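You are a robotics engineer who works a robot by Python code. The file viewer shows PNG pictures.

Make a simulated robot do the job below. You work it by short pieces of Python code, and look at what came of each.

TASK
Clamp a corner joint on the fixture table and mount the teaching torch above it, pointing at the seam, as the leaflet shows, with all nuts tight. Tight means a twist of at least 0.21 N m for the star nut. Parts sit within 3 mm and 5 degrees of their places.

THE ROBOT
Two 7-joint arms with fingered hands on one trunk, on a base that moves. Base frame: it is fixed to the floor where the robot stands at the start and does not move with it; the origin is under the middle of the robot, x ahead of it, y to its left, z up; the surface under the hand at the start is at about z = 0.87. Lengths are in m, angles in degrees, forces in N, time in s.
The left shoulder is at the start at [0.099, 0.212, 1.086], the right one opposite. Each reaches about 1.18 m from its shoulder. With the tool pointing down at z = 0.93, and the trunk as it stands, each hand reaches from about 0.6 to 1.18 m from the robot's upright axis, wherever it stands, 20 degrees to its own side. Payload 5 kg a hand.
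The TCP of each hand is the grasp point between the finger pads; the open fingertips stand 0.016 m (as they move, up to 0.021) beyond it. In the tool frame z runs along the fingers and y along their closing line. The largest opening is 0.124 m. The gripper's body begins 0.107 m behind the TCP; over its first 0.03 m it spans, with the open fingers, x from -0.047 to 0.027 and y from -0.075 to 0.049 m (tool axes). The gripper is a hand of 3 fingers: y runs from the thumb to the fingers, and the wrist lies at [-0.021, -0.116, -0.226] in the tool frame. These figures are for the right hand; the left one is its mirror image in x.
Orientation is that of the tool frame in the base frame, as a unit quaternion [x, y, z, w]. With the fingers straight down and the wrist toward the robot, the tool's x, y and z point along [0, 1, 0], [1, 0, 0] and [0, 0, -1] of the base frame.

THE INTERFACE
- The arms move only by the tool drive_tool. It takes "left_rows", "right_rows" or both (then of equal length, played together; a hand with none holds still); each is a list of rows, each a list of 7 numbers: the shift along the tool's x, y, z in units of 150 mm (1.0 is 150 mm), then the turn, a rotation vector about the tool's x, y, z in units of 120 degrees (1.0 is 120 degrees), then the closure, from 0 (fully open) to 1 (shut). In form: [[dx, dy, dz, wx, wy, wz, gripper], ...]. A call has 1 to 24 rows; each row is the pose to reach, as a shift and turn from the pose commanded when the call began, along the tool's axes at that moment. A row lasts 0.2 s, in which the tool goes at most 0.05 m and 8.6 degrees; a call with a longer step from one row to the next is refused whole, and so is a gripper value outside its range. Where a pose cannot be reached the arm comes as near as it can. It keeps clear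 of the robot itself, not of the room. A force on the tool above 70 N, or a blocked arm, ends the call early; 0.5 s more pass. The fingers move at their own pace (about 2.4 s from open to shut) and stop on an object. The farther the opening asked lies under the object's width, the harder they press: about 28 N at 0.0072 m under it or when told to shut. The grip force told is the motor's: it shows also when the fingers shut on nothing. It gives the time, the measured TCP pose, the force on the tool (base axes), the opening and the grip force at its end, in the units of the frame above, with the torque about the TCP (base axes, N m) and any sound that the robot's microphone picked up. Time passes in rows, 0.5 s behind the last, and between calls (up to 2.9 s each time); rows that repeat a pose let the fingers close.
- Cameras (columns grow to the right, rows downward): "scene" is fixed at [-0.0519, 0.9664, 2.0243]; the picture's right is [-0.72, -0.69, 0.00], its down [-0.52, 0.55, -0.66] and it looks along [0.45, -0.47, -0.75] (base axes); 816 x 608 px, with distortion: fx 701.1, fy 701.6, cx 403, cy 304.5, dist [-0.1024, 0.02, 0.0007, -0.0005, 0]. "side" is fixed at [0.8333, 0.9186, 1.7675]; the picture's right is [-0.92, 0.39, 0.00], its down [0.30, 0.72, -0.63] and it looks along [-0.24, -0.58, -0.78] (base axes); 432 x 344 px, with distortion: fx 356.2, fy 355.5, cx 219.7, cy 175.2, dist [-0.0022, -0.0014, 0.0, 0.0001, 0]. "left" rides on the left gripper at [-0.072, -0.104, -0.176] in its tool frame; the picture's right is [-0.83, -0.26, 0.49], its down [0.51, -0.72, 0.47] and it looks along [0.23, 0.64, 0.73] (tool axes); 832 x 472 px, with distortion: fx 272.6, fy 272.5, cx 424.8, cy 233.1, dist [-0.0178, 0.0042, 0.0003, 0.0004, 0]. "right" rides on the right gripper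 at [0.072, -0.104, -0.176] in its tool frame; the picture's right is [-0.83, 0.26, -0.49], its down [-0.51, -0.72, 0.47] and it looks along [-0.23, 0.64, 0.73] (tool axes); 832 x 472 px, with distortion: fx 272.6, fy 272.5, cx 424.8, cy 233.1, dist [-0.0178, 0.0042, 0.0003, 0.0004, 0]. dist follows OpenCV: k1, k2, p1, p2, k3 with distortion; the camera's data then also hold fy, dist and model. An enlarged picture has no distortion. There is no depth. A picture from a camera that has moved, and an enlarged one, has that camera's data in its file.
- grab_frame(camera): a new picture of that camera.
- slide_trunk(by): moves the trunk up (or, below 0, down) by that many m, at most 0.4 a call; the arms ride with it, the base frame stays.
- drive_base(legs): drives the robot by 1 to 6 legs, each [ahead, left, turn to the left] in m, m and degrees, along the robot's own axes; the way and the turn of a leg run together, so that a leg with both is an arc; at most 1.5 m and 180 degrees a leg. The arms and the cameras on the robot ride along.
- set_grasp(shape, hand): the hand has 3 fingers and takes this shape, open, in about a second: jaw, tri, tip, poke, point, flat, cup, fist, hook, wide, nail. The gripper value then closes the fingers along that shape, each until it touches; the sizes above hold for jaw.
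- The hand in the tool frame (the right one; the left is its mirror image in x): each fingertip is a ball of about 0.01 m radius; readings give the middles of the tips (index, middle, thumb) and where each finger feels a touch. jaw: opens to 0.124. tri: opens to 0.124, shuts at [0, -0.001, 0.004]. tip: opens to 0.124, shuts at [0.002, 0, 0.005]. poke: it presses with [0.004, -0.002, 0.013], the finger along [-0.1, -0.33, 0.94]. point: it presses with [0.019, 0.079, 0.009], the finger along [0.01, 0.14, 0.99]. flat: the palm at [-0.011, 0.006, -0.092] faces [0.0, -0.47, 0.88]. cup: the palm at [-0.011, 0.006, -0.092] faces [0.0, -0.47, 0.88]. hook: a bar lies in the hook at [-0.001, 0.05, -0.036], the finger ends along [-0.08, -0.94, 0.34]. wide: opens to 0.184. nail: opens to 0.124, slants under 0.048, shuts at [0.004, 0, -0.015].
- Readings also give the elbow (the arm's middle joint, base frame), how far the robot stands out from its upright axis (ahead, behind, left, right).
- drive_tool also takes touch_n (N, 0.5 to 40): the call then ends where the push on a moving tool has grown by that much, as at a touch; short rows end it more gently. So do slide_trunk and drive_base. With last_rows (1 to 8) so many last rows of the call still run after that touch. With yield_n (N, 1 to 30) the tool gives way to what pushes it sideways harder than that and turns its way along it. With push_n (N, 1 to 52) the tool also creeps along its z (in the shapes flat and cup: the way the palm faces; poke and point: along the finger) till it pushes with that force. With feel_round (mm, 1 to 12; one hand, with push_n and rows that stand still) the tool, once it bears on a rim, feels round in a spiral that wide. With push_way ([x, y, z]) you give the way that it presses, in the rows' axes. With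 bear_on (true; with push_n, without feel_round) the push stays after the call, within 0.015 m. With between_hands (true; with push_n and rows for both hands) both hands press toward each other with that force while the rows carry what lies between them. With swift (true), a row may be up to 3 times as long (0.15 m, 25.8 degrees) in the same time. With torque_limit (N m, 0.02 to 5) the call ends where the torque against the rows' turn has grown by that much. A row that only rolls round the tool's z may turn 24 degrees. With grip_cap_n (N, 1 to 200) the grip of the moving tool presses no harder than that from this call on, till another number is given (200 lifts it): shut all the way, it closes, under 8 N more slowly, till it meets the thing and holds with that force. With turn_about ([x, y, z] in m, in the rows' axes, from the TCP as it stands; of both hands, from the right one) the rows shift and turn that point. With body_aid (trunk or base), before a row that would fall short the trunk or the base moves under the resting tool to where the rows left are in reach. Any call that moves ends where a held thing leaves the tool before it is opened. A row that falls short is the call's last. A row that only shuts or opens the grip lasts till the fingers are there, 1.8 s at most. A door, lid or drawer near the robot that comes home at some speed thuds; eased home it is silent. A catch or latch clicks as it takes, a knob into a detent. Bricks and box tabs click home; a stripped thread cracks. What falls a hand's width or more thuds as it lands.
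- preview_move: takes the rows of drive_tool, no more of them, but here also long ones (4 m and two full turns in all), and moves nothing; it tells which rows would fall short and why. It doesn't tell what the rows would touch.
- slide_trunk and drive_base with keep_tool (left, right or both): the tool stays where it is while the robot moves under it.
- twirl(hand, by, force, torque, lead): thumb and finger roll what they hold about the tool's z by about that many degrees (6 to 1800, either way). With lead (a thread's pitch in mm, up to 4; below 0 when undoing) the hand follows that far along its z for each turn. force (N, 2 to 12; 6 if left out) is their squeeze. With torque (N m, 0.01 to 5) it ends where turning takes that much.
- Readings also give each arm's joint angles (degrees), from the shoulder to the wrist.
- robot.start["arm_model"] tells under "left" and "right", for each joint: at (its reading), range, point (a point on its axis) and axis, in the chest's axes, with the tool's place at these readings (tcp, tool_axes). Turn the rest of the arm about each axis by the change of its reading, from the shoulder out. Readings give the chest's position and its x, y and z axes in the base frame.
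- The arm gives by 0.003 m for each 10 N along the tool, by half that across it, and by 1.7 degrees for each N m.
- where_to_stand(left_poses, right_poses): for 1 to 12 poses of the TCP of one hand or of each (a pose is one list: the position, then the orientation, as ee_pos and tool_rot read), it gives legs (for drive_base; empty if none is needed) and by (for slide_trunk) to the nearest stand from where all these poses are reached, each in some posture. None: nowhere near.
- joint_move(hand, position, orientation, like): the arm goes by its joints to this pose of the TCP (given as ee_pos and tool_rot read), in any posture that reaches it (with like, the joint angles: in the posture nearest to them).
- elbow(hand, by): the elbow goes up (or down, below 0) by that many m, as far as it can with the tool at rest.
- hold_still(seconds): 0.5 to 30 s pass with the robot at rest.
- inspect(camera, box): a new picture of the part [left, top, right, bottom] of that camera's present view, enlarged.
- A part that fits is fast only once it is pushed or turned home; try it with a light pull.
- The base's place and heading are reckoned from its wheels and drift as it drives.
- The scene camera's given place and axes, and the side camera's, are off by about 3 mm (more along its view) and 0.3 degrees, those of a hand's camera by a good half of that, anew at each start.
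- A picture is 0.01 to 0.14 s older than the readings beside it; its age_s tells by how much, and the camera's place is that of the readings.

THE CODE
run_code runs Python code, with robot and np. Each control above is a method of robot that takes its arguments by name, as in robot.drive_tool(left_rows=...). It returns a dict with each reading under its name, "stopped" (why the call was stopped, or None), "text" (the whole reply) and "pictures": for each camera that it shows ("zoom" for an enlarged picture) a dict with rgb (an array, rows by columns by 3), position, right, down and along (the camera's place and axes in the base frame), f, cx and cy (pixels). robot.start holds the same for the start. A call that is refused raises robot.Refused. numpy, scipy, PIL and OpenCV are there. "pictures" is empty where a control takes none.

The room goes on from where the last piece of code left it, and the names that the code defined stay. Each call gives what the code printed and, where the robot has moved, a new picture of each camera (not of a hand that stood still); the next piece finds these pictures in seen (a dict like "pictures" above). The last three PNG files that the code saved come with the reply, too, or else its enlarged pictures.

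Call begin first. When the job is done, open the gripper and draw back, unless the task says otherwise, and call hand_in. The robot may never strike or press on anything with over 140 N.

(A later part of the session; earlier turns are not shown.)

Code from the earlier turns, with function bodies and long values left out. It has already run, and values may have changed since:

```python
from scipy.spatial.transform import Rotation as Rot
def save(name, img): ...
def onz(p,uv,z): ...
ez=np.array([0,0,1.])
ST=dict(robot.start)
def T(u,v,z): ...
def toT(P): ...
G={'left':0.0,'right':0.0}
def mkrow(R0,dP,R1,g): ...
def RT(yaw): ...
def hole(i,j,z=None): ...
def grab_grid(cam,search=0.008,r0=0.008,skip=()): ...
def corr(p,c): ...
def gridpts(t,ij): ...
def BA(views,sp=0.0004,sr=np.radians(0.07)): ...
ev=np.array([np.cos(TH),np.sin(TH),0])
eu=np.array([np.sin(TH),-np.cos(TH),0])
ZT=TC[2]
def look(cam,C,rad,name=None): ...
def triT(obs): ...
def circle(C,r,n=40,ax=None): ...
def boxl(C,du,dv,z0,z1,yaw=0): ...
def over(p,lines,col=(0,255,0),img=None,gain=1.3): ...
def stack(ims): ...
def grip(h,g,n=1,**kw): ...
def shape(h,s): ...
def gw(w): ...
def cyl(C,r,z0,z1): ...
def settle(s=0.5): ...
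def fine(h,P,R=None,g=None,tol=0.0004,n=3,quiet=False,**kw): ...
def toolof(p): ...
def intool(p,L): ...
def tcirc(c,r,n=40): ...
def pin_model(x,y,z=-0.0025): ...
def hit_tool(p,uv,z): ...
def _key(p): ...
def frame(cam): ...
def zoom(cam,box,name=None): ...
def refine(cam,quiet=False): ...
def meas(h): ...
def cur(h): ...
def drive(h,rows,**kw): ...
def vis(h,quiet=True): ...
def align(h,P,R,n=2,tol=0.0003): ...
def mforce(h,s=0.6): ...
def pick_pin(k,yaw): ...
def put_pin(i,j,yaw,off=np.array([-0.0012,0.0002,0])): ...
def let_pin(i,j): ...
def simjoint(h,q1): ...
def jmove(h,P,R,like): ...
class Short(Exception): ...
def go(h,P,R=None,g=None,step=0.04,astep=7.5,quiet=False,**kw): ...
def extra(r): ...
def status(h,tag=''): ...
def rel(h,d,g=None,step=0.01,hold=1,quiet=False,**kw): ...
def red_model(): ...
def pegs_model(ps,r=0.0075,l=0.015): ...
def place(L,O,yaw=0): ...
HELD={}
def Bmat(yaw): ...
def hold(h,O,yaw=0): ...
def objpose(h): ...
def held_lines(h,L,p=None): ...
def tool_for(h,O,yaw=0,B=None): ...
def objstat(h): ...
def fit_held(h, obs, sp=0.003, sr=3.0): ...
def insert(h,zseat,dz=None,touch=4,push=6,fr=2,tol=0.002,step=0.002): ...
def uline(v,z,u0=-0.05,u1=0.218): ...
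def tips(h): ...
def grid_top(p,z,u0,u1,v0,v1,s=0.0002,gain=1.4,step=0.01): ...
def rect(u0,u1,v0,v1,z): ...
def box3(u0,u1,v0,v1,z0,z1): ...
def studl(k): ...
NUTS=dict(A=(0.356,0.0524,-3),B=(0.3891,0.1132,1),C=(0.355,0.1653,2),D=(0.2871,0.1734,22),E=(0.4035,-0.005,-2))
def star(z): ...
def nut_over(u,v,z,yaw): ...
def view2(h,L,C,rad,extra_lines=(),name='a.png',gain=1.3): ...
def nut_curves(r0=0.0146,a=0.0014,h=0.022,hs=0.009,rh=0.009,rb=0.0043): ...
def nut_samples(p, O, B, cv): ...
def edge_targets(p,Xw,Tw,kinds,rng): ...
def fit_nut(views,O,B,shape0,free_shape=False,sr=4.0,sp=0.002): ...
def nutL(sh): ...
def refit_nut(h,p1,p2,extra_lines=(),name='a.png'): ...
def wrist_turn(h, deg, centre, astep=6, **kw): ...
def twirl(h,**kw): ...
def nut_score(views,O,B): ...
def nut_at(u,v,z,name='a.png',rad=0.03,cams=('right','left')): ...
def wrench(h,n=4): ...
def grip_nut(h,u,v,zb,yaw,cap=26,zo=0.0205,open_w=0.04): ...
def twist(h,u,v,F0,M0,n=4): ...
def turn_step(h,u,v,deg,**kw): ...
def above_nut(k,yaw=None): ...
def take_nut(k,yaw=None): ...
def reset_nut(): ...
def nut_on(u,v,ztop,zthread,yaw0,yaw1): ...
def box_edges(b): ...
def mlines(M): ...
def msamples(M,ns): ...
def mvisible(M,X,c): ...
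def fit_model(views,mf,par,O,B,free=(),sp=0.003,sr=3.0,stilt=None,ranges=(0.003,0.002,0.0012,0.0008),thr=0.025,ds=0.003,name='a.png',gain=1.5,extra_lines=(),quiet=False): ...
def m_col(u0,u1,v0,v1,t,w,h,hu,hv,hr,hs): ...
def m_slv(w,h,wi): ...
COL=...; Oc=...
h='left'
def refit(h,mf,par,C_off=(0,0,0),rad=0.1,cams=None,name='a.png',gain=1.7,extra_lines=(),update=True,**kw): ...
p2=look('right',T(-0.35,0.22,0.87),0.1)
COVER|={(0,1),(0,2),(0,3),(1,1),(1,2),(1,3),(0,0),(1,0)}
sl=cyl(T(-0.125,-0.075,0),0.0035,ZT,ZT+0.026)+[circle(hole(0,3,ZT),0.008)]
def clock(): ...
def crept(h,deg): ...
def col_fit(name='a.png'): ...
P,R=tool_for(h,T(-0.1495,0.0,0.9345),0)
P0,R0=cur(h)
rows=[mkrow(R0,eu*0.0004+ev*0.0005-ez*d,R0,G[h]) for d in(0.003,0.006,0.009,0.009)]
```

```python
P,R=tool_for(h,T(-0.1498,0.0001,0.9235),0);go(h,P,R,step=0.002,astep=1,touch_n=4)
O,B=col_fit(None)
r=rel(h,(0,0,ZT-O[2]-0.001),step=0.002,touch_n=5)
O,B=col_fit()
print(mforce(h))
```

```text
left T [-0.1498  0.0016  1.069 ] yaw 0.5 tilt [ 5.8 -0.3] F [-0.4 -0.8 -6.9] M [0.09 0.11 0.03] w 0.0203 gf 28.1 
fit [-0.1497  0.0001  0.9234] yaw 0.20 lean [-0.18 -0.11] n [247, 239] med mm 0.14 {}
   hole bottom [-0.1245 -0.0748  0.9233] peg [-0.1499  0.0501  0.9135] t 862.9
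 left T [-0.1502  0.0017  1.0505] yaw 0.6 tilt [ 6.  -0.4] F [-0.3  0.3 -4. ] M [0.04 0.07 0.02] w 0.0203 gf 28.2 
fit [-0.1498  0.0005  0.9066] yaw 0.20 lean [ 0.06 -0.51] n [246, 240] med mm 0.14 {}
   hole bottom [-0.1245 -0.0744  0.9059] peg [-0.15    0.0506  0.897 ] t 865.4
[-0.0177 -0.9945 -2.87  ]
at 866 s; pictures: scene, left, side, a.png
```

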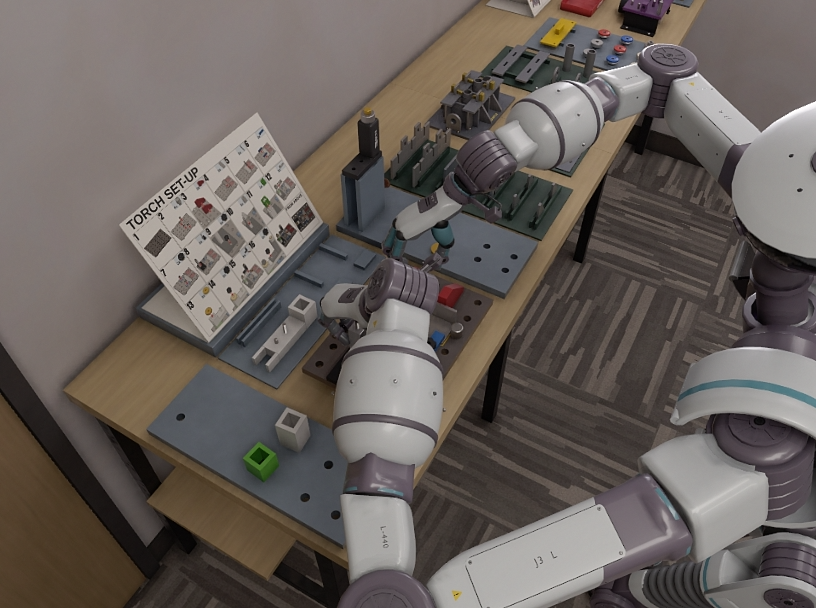

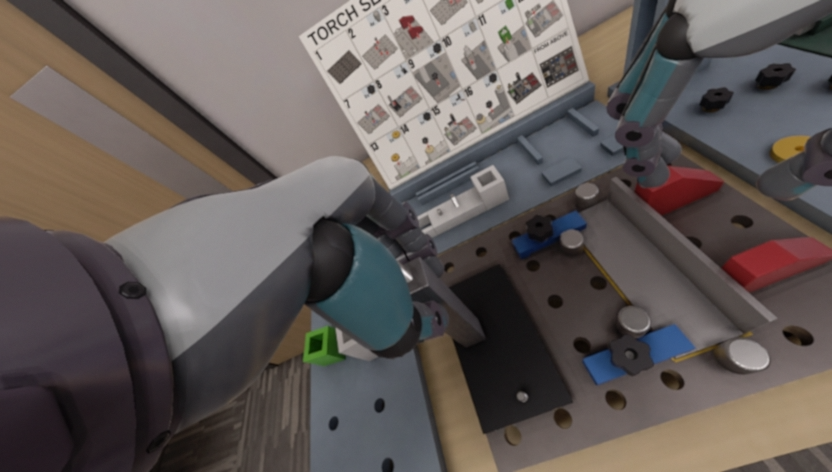

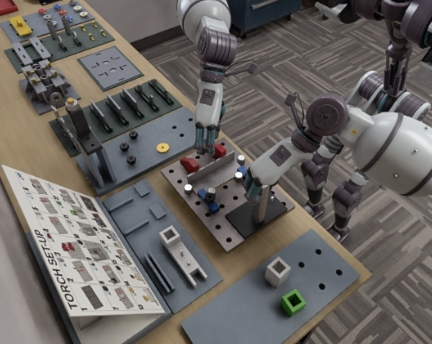

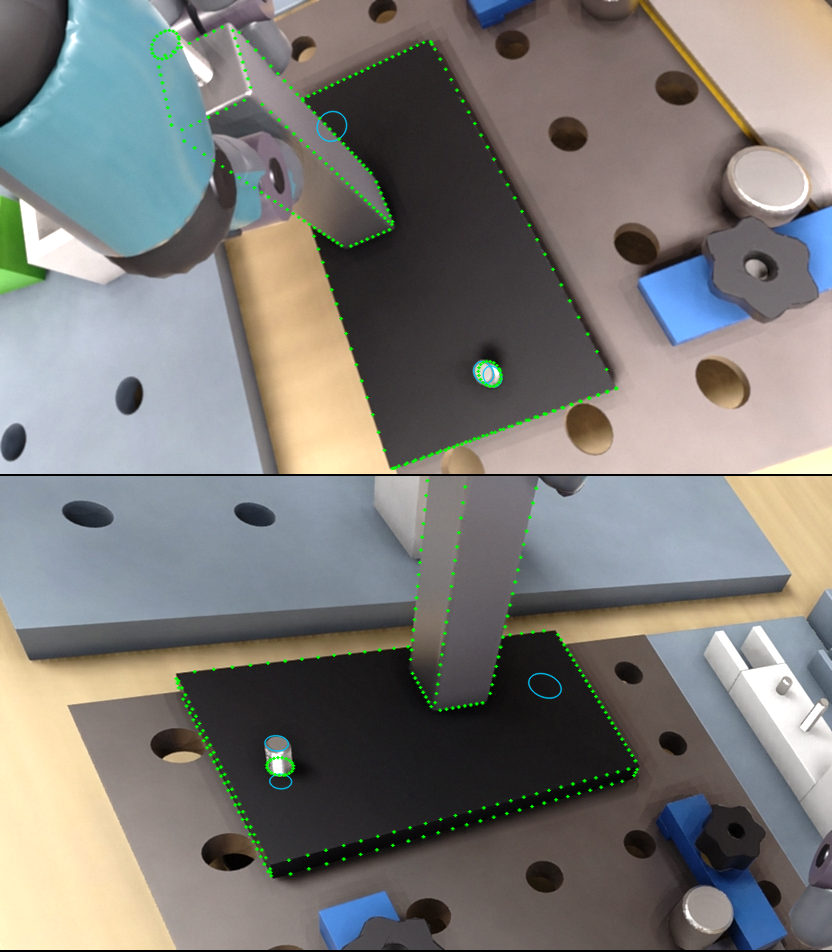

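```python
rel(h,(0,0.0003,-0.002),step=0.001);print(mforce(h))
grip(h,gw(0.056),3);status(h)
rel(h,(0,0,0.03),step=0.005,touch_n=3,quiet=True)
P,R=cur(h);go(h,P+ez*0.06,0,step=0.01)
vis('left');vis('right');C=T(-0.13,-0.01,0.96)
Oc2,Bc2,_=fit_model([look('left',C,0.12),look('right',C,0.12)],m_col,COL,T(-0.15,0,ZT),Bmat(0),extra_lines=sl)
```

```text
left T [-0.1497  0.0015  1.0501] yaw 0.7 tilt [ 5.8 -0.4] F [ 0.1 -0.8  1.6] M [0.09 0.12 0.06] w 0.0199 gf 28.2 
[-0.312   0.3649  2.49  ]
 left T [-0.1497  0.0015  1.0501] yaw 0.7 tilt [ 5.8 -0.4] F [-0.1  0.5 -0.1] M [ 0.01 -0.02  0.02] w 0.0551 gf 0.0 
 left T [-0.1495  0.0015  1.1393] yaw -0.0 tilt [-0. -0.] F [ 1.6 -0.9 -0.4] M [-0.01  0.06 -0.04] w 0.0551 gf 0.2 
fit [-0.1498  0.0009  0.9067] yaw -0.54 lean [-0.12 -0.35] n [310, 257] med mm 0.17 {}
at 875 s; pictures: scene, left, side, a.png
```

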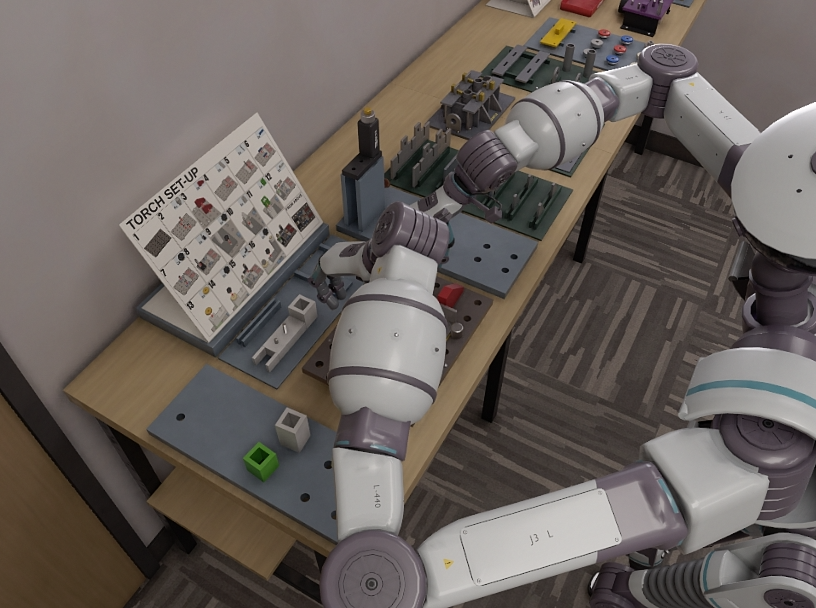

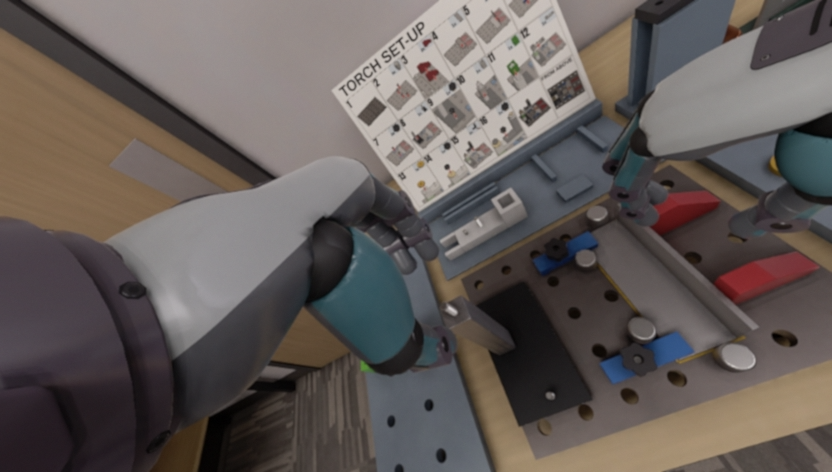

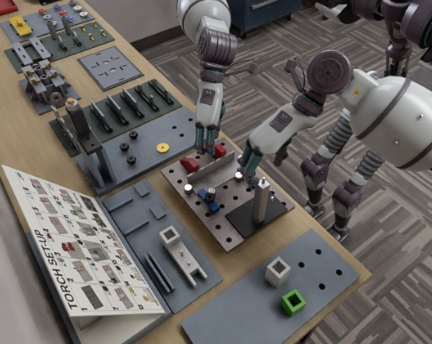

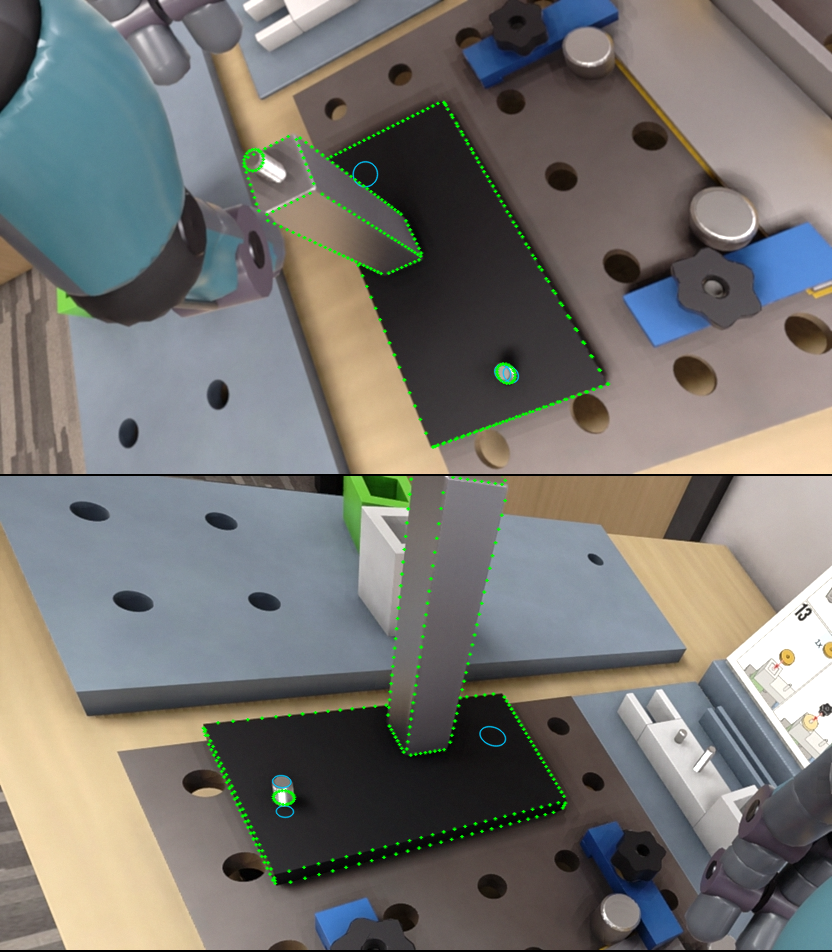

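```python
go('left',T(-0.30,-0.05,1.14),-20)
go('left',T(-0.30,-0.14,1.02),-20);print(ST['left_joint angles'],ST['left_elbow'])
shape('right','tip')
print(NUTS)
take_nut('B');status('right');print(ST['right_joint angles'])
```

```text
left T [-0.2998 -0.0492  1.1401] yaw -20.1 tilt [ 0. -0.] F [-0.3 -0.3  0.2] M [-0.02 -0.    0.  ] w 0.0552 gf 0.1 
 left T [-0.2998 -0.1394  1.0202] yaw -20.0 tilt [-0.  -0.1] F [-0.3 -0.3  1.2] M [-0.   -0.02 -0.03] w 0.0552 gf 0.0 
[80.6, 83.5, -62.9, 136.3, 62.2, -58.6, 38.4] [-0.1163, 0.8636, 1.2583]
{'A': (0.356, 0.0524, -3), 'B': (0.3891, 0.1132, 1), 'C': (0.355, 0.1653, 2), 'D': (0.2871, 0.1734, 22), 'E': (0.4035, -0.005, -2)}
refine: no holes
nut fit: n 89 median res mm 0.05
nut fit: n 89 median res mm 0.05
to go [-0.0005  0.0001 -0.0344]
 right T [0.3909 0.1141 0.8906] yaw 1.0 tilt [-0.  -0.1] F [ 0.6 -0.6 -0.1] M [0.01 0.02 0.01] w 0.0267 gf 12.0 
[[0.0028, 0.0209, 0.0044], [-0.0129, -0.0047, -0.0685], [0.0003, -0.0264, 0.0025]] [[0.0043, 0.0138, 0.0054], None, [0.0011, -0.018, 0.0029]]
 right T [0.3906 0.1143 1.0232] yaw 1.0 tilt [-0.1 -0.1] F [ 0.8 -0.6  0.3] M [-0.01 -0.01  0.02] w 0.0267 gf 12.1 
[112.3, 64.6, -93.8, 97.9, 66.7, -55.6, 39.9]
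at 891 s; pictures: scene, right, left, side, b.png
```

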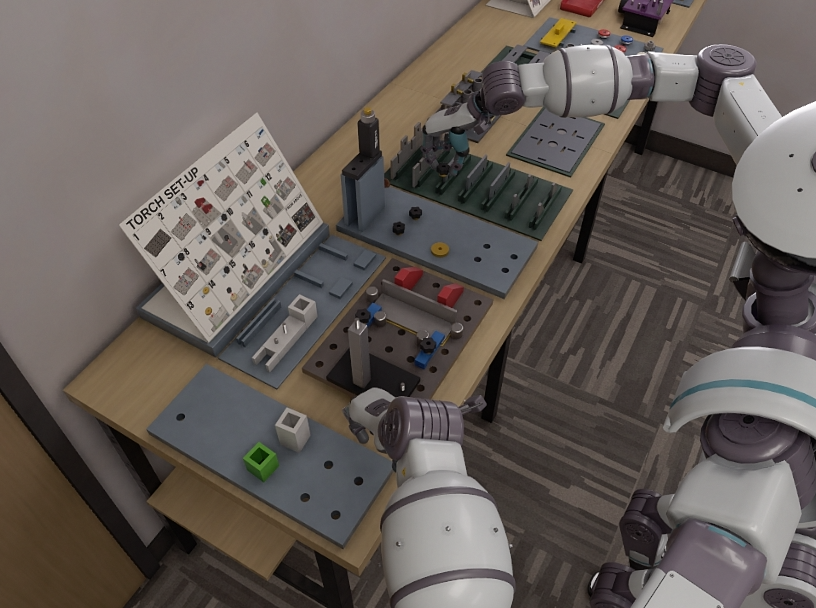

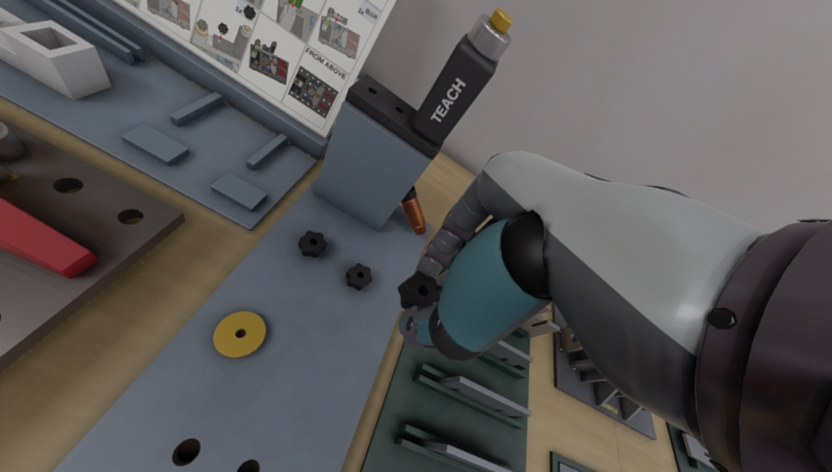

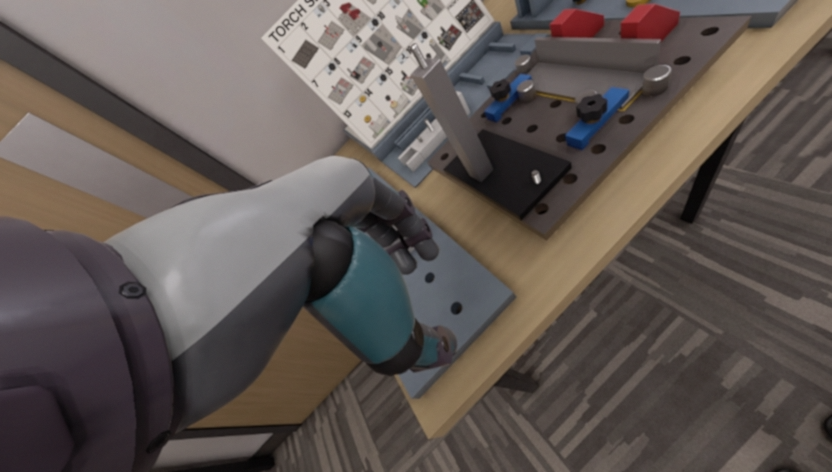

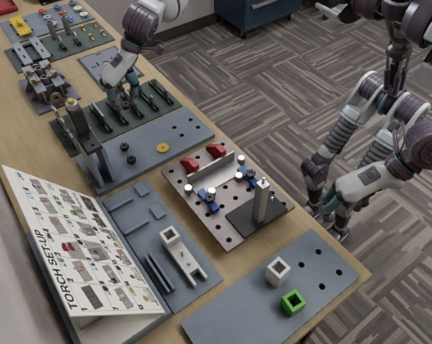

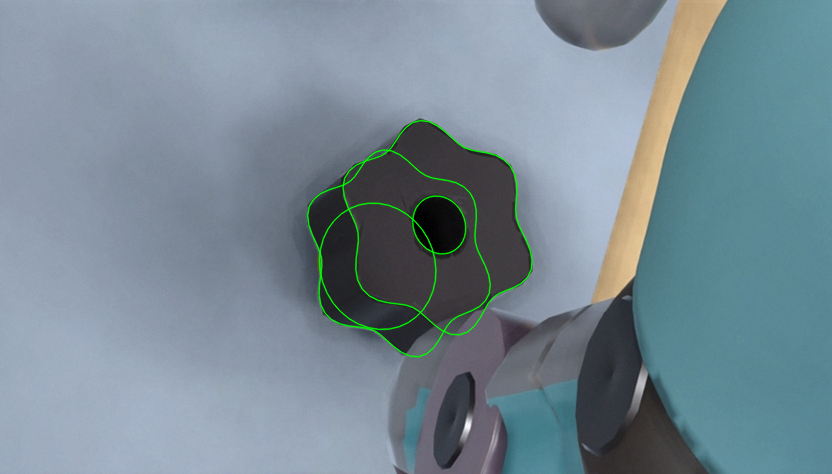

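```python
vis('right');pt1=look('right',T(0.32,0.27,1.03),0.17);save('c.png',over(pt1,[],gain=1.8))
go('right',T(0.2,-0.02,1.04),40)
go('right',T(-0.07,-0.09,1.0),95)
u,v=-0.125,-0.075
go('right',T(-0.12,-0.082,0.975),95,step=0.01);print(ST['right_joint angles'])
vis('right');vis('left');C=objpose('right')[0]+ez*0.005
p1=look('right',C,0.03);p2=look('left',C,0.035)
sl=cyl(T(u,v,0),0.0035,ZT+0.012,ZT+0.026)
refit_nut('right',p1,p2,sl)
```

```text
refine: no holes
 right T [ 0.2002 -0.0202  1.0398] yaw 40.1 tilt [0.1 0. ] F [ 0.5  0.4 -0.5] M [-0.04 -0.02  0.01] w 0.0261 gf 5.4 
 right T [-0.0692 -0.0899  1.0003] yaw 95.0 tilt [-0.1 -0.1] F [ 0.9  0.8 -0.3] M [-0.02 -0.   -0.04] w 0.0254 gf 5.4 
 right T [-0.1201 -0.0821  0.9748] yaw 95.0 tilt [0.  0.1] F [-0.6  1.  -0.2] M [-0.   -0.02  0.  ] w 0.0251 gf 4.8 
[106.5, 29.2, -93.0, 105.1, 97.3, -51.1, -24.4]
nut fit: n 196 median res mm 0.09
nut fit: n 197 median res mm 0.09
  obj [-0.119  -0.0864  0.9523] yaw 97.91 up leans (u,v) [0.03 0.66]
  in tool [ 0.0035 -0.0016  0.0214]
at 897 s; pictures: scene, right, side, c.png, a.png
```

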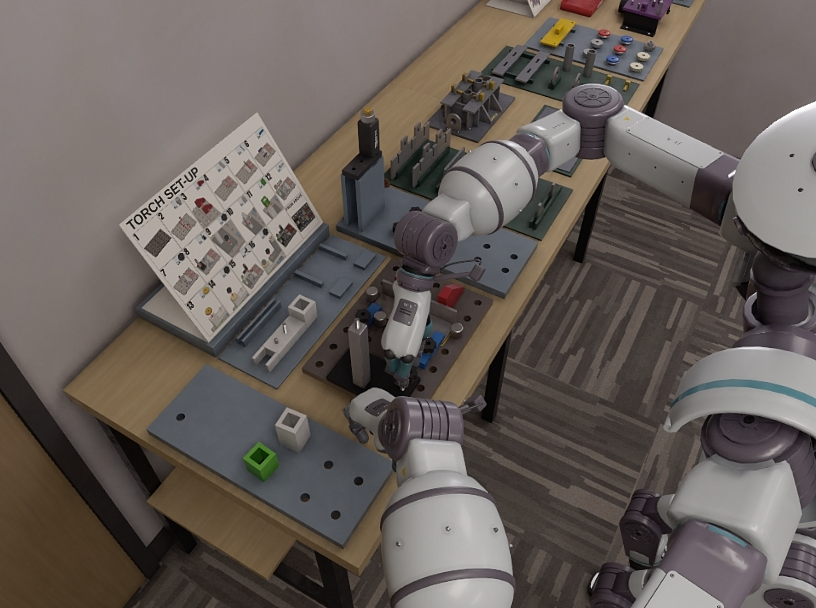

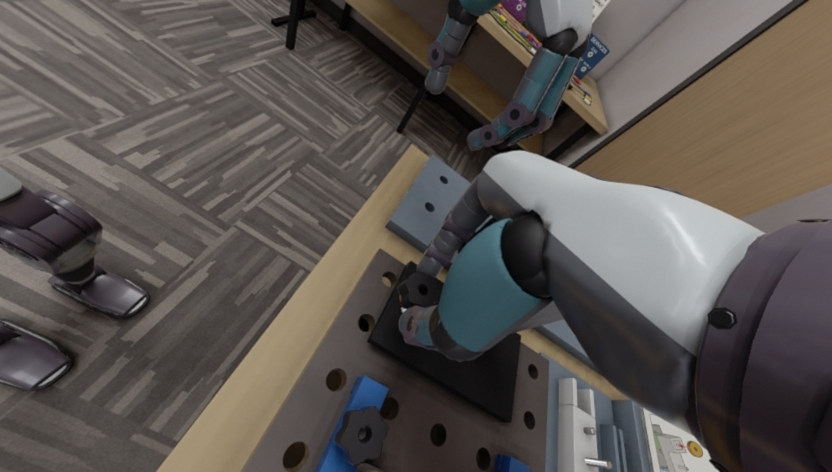

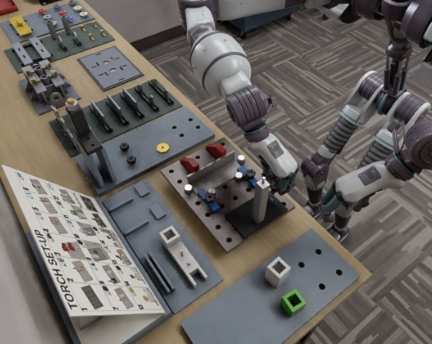

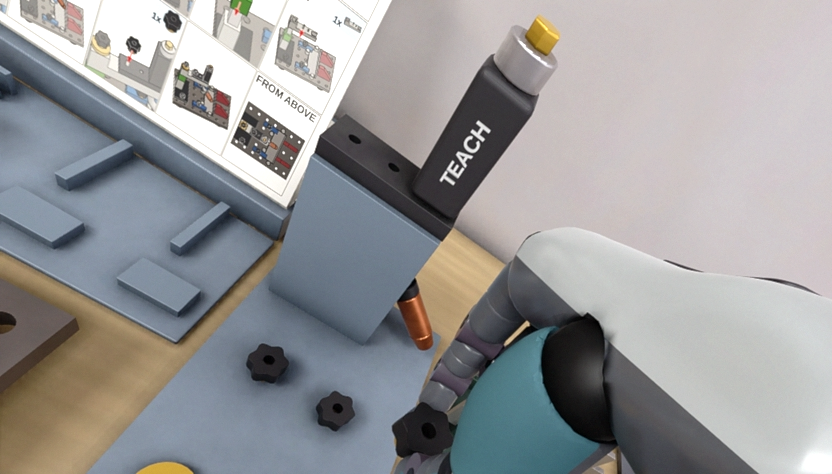

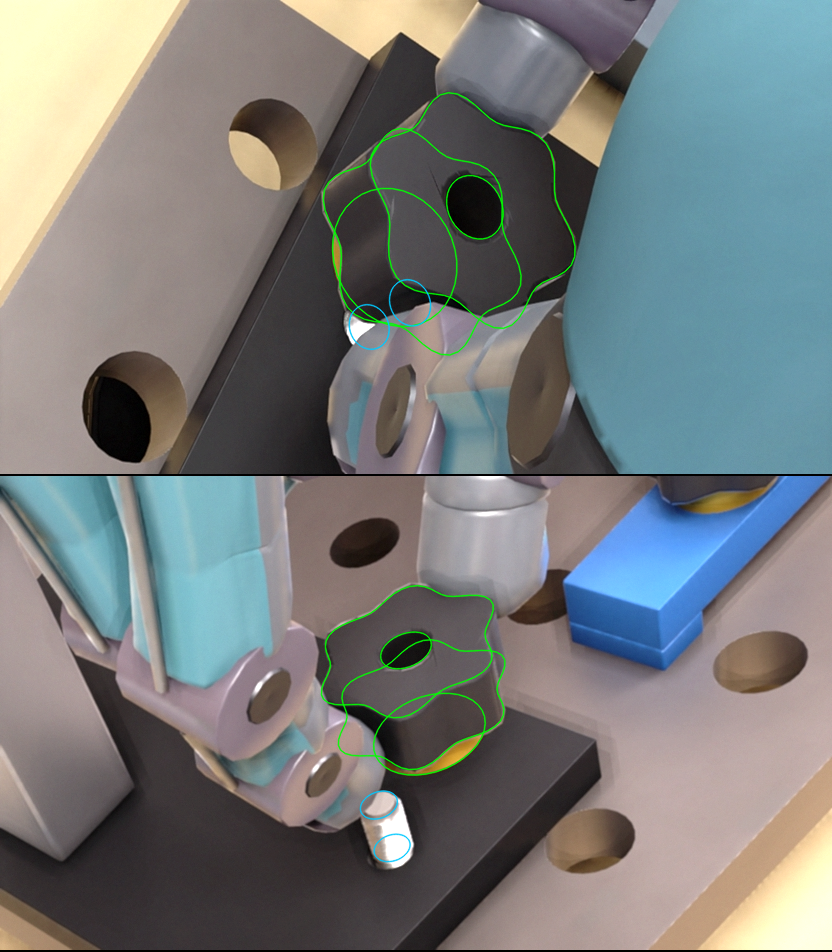

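```python
ok=nut_on(u,v,0.9317,0.9207,115,88);print(ok)
print(nut_at(u,v,0.921))
```

```text
aligned right T [-0.1273 -0.0729  0.9583] yaw 114.7 tilt [-0.4  1.3] F [ 0.3 -0.1  0.2] M [ 0.01 -0.    0.01] w 0.0245 gf 5.2 
  obj [-0.1245 -0.0749  0.9368] yaw 117.66 up leans (u,v) [ 0.22 -0.37]
 right T [-0.1265 -0.0718  0.9438] yaw 114.7 tilt [-0.1  1.1] F [-1.   0.6 -1.2] M [-0.04  0.01 -0.01] w 0.0245 gf 6.3 STOP: stopped in row 17 (right hand): the force on the tool changed by as much as was asked; the comm
  obj [-0.1251 -0.0744  0.9218] yaw 117.68 up leans (u,v) [ 0.15 -0.28]
[-1.2669  0.2082 -1.62  ]
[-1.6242  1.5625 -0.58  ]
 right T [-0.1265 -0.0711  0.9426] yaw 88.1 tilt [0.1 1. ] F [-0.9 -0.1 -0.2] M [-0.02  0.03  0.03] w 0.0255 gf 5.3 
  obj [-0.125  -0.0742  0.9211] yaw 91.04 up leans (u,v) [ 0.17 -0.13]
[-0.7316  0.3753  0.45  ]
True
nut at [-0.1254 -0.0758  0.9216] yaw 34.9 lean [1.2 1.7] score 0.13
(array([-0.1254, -0.0758,  0.9216]), np.float64(34.94448572110621))
at 909 s; pictures: scene, right, side, a.png
```

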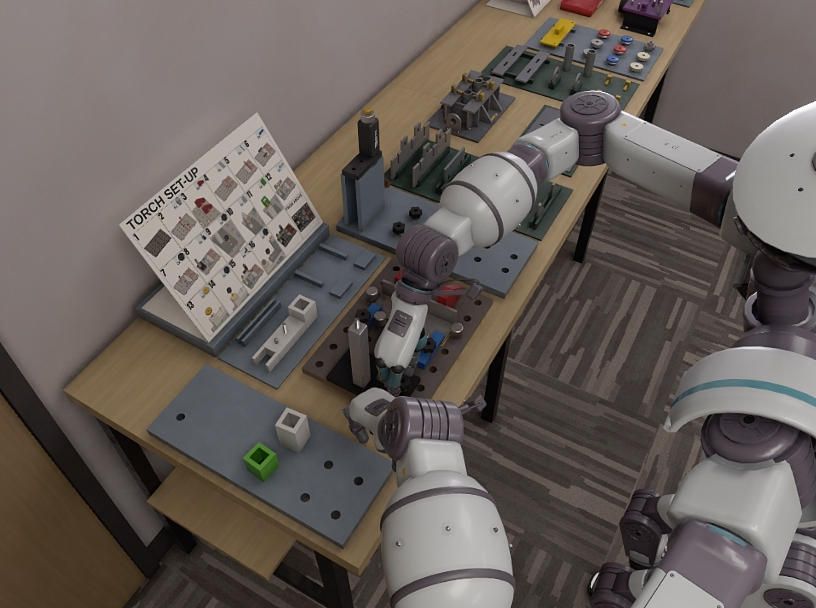

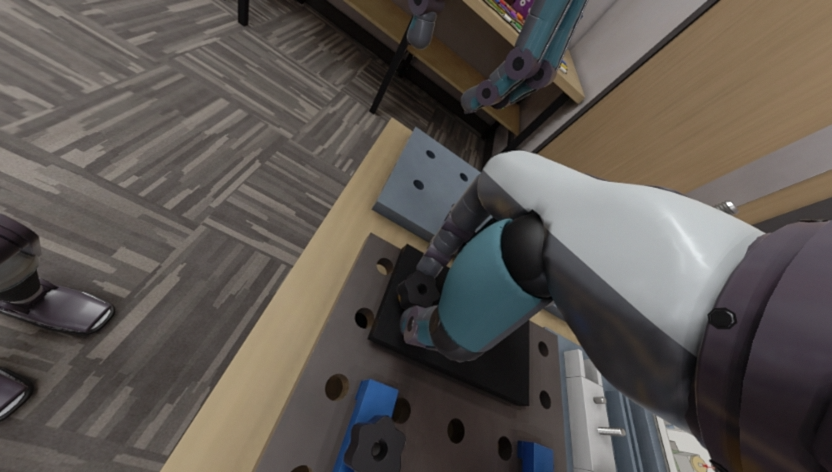

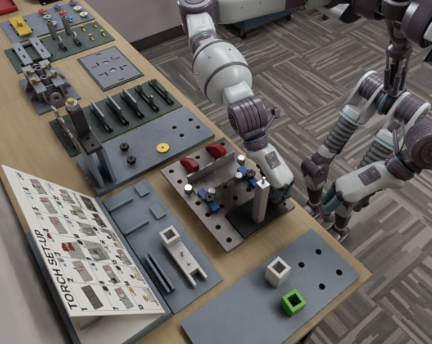

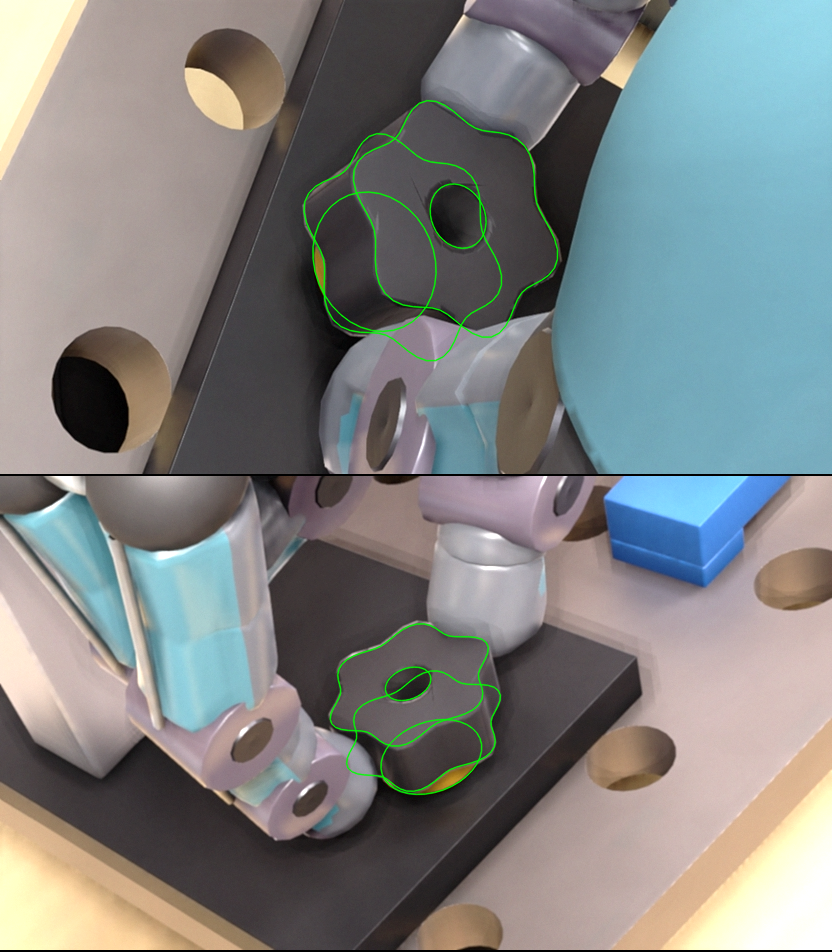

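```python
R=RT(90); go('right',T(u,v,0.9416)-R@np.array([0.002,-0.0004,0]),R,step=0.001)
twirl('right',by=360,force=8,torque=0.1,lead=2)
print(nut_at(u,v,0.92))
```

```text
right T [-0.1254 -0.073   0.9416] yaw 90.0 tilt [0. 0.] F [-3.3  3.1  1.8] M [ 0.02  0.1  -0.04] w 0.0247 gf 11.9 
   >> fingers rolled: 362.0 | strokes: 10
 right T [-0.1238 -0.0725  0.9406] yaw 89.5 tilt [0.2 0.1] F [-0.2  0.  -1. ] M [-0.03  0.02 -0.02] w 0.0273 gf 0.1 
nut at [-0.1252 -0.0756  0.9194] yaw 38.9 lean [1.1 1.8] score 0.13
(array([-0.1252, -0.0756,  0.9194]), np.float64(38.87649392911492))
at 931 s; pictures: scene, right, side, a.png
```

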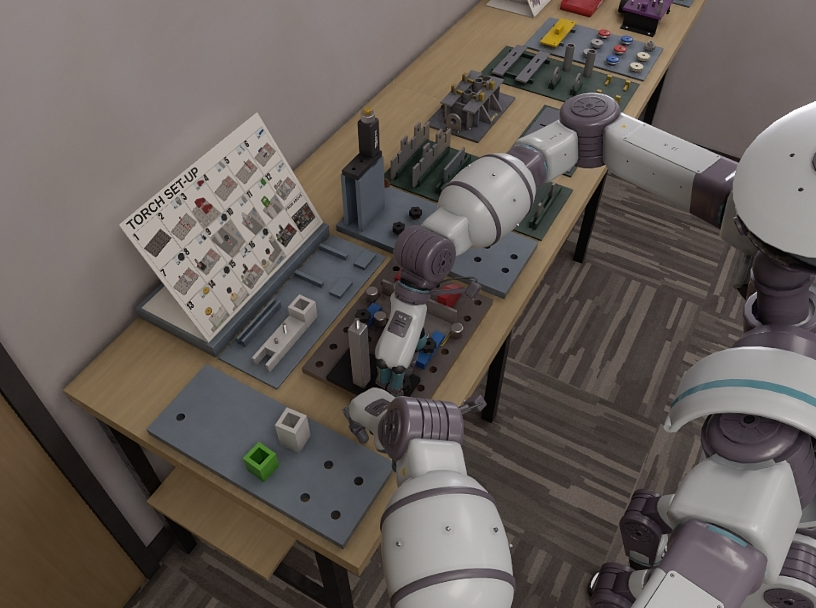

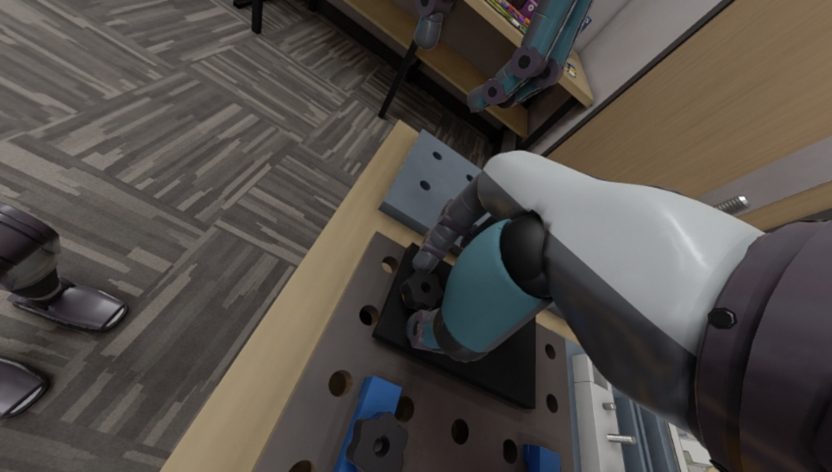

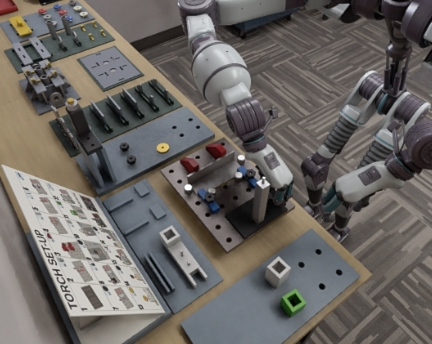

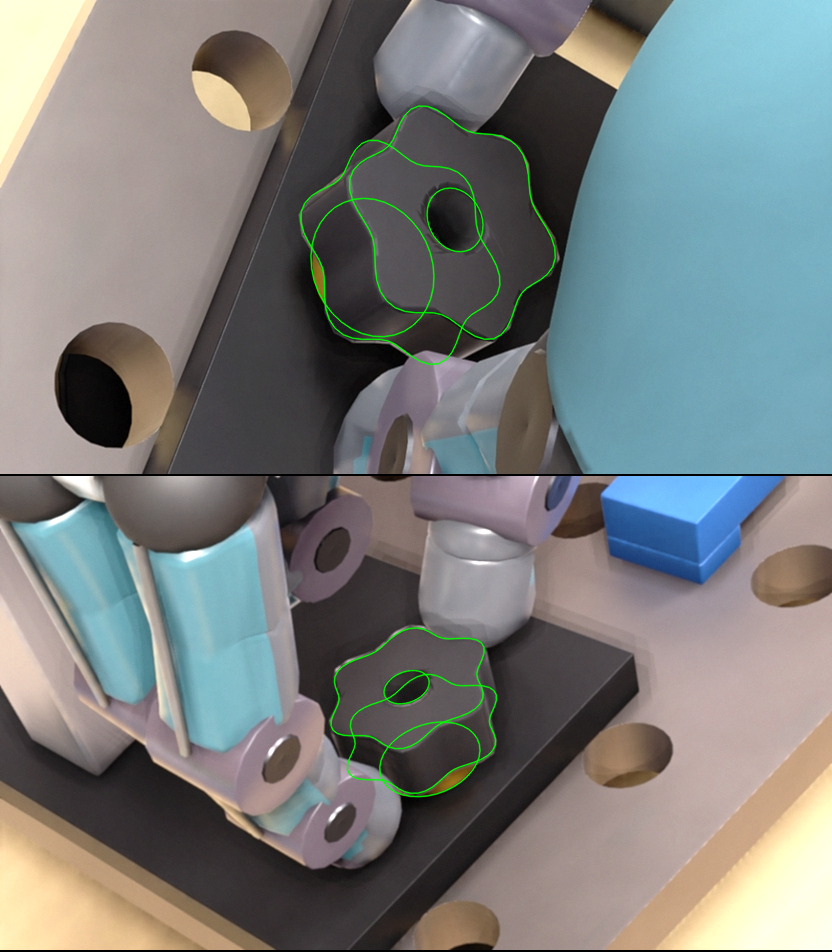

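```python
twirl('right',by=460,force=8,torque=0.1,lead=1.5)
print(nut_at(u,v,0.918))
```

```text
>> left_mean force: [-0.05, 0.04, 0.02] | right_mean force: [0.08, 0.35, 0.19] | fingers rolled: 402.0 | strokes: 10 | stopped: the twist at the wrist rose to the torque asked for
 right T [-0.1249 -0.0726  0.9379] yaw 89.6 tilt [0.2 0.1] F [-0.5 -0.5 -0.4] M [-0.01  0.02  0.02] w 0.0361 gf 0.1 STOP: the twist at the wrist rose to the torque asked for
nut at [-0.1254 -0.0757  0.9177] yaw 45.4 lean [1.2 1.9] score 0.12
(array([-0.1254, -0.0757,  0.9177]), np.float64(45.39290216017383))
at 954 s; pictures: scene, side, a.png
```

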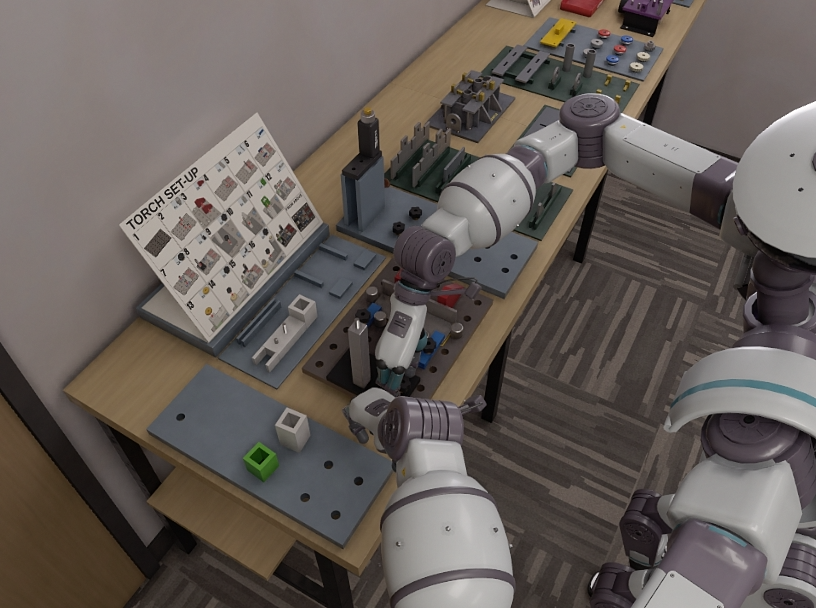

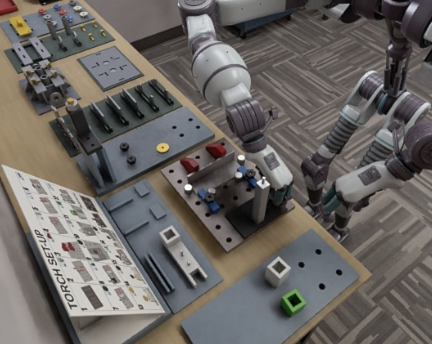

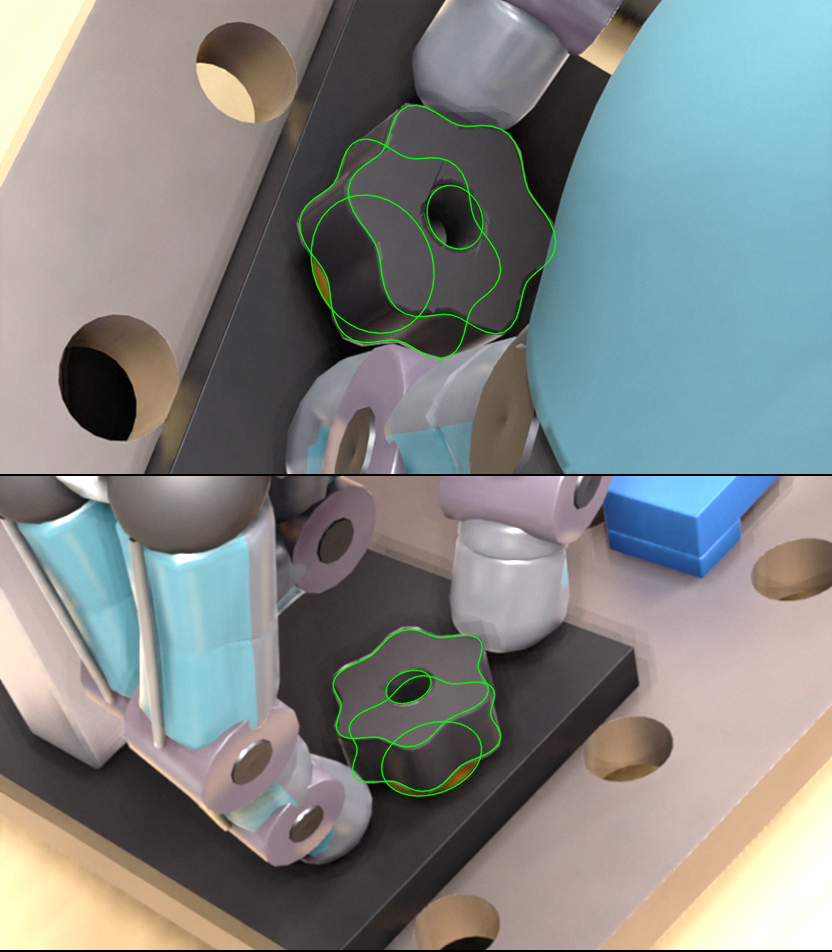

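```python
rel('left',(-0.03,0,0),quiet=True)
rel('right',(0,0,0.055),step=0.01,g=gw(0.042),quiet=True)
shape('right','tri')
F0,M0=grip_nut('right',u,v,0.9177,105.5,zo=0.0215)
tot=0
for k in range(10):
    turn_step('right',u,v,2);tot+=2
    t,F=twist('right',u,v,F0,M0);print(tot,'twist %.3f'%t,np.round(F,1),'w %.4f gf %.1f'%(ST['right_grip_width'],ST['right_grasp_force']))
    if t>0.30:break
print(nut_at(u,v,0.9177))
```

```text
aligned right T [-0.1233 -0.0746  0.9681] yaw 105.6 tilt [ 0.4 -0. ] F [0.6 0.7 0.5] M [0.02 0.   0.01] w 0.0412 gf 0.1 
[[0.0131, 0.0182, 0.0052], [-0.0134, 0.0185, 0.0038], [0.0004, -0.0212, 0.0029]] [[0.0073, 0.0146, 0.005], [-0.0079, 0.0146, 0.0035], [0.0015, -0.0137, 0.0033]]
gripped F [-1.42   -0.9882 -0.1383] M [-0.0389  0.0302  0.075 ]
 right T [-0.1235 -0.0748  0.9395] yaw 105.6 tilt [ 0.4 -0. ] F [-0.8 -1.1 -0.5] M [-0.06  0.04  0.14] w 0.0214 gf 26.1 
2 twist 0.163 [-0.1 -1.6 -0.1] w 0.0207 gf 25.9
4 twist 0.242 [ 1.5 -3.3 -0.1] w 0.0199 gf 25.9
6 twist 0.293 [-1.8 -1.6  0.1] w 0.0198 gf 26.1
8 twist 0.310 [-2.5 -1.6 -0. ] w 0.0199 gf 25.9
nut at [-0.1249 -0.0748  0.9172] yaw 39.2 lean [-1.1 -0.4] score 0.08
(array([-0.1249, -0.0748,  0.9172]), np.float64(39.19940565298859))
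at 981 s; pictures: scene, right, left, side, a.png
```

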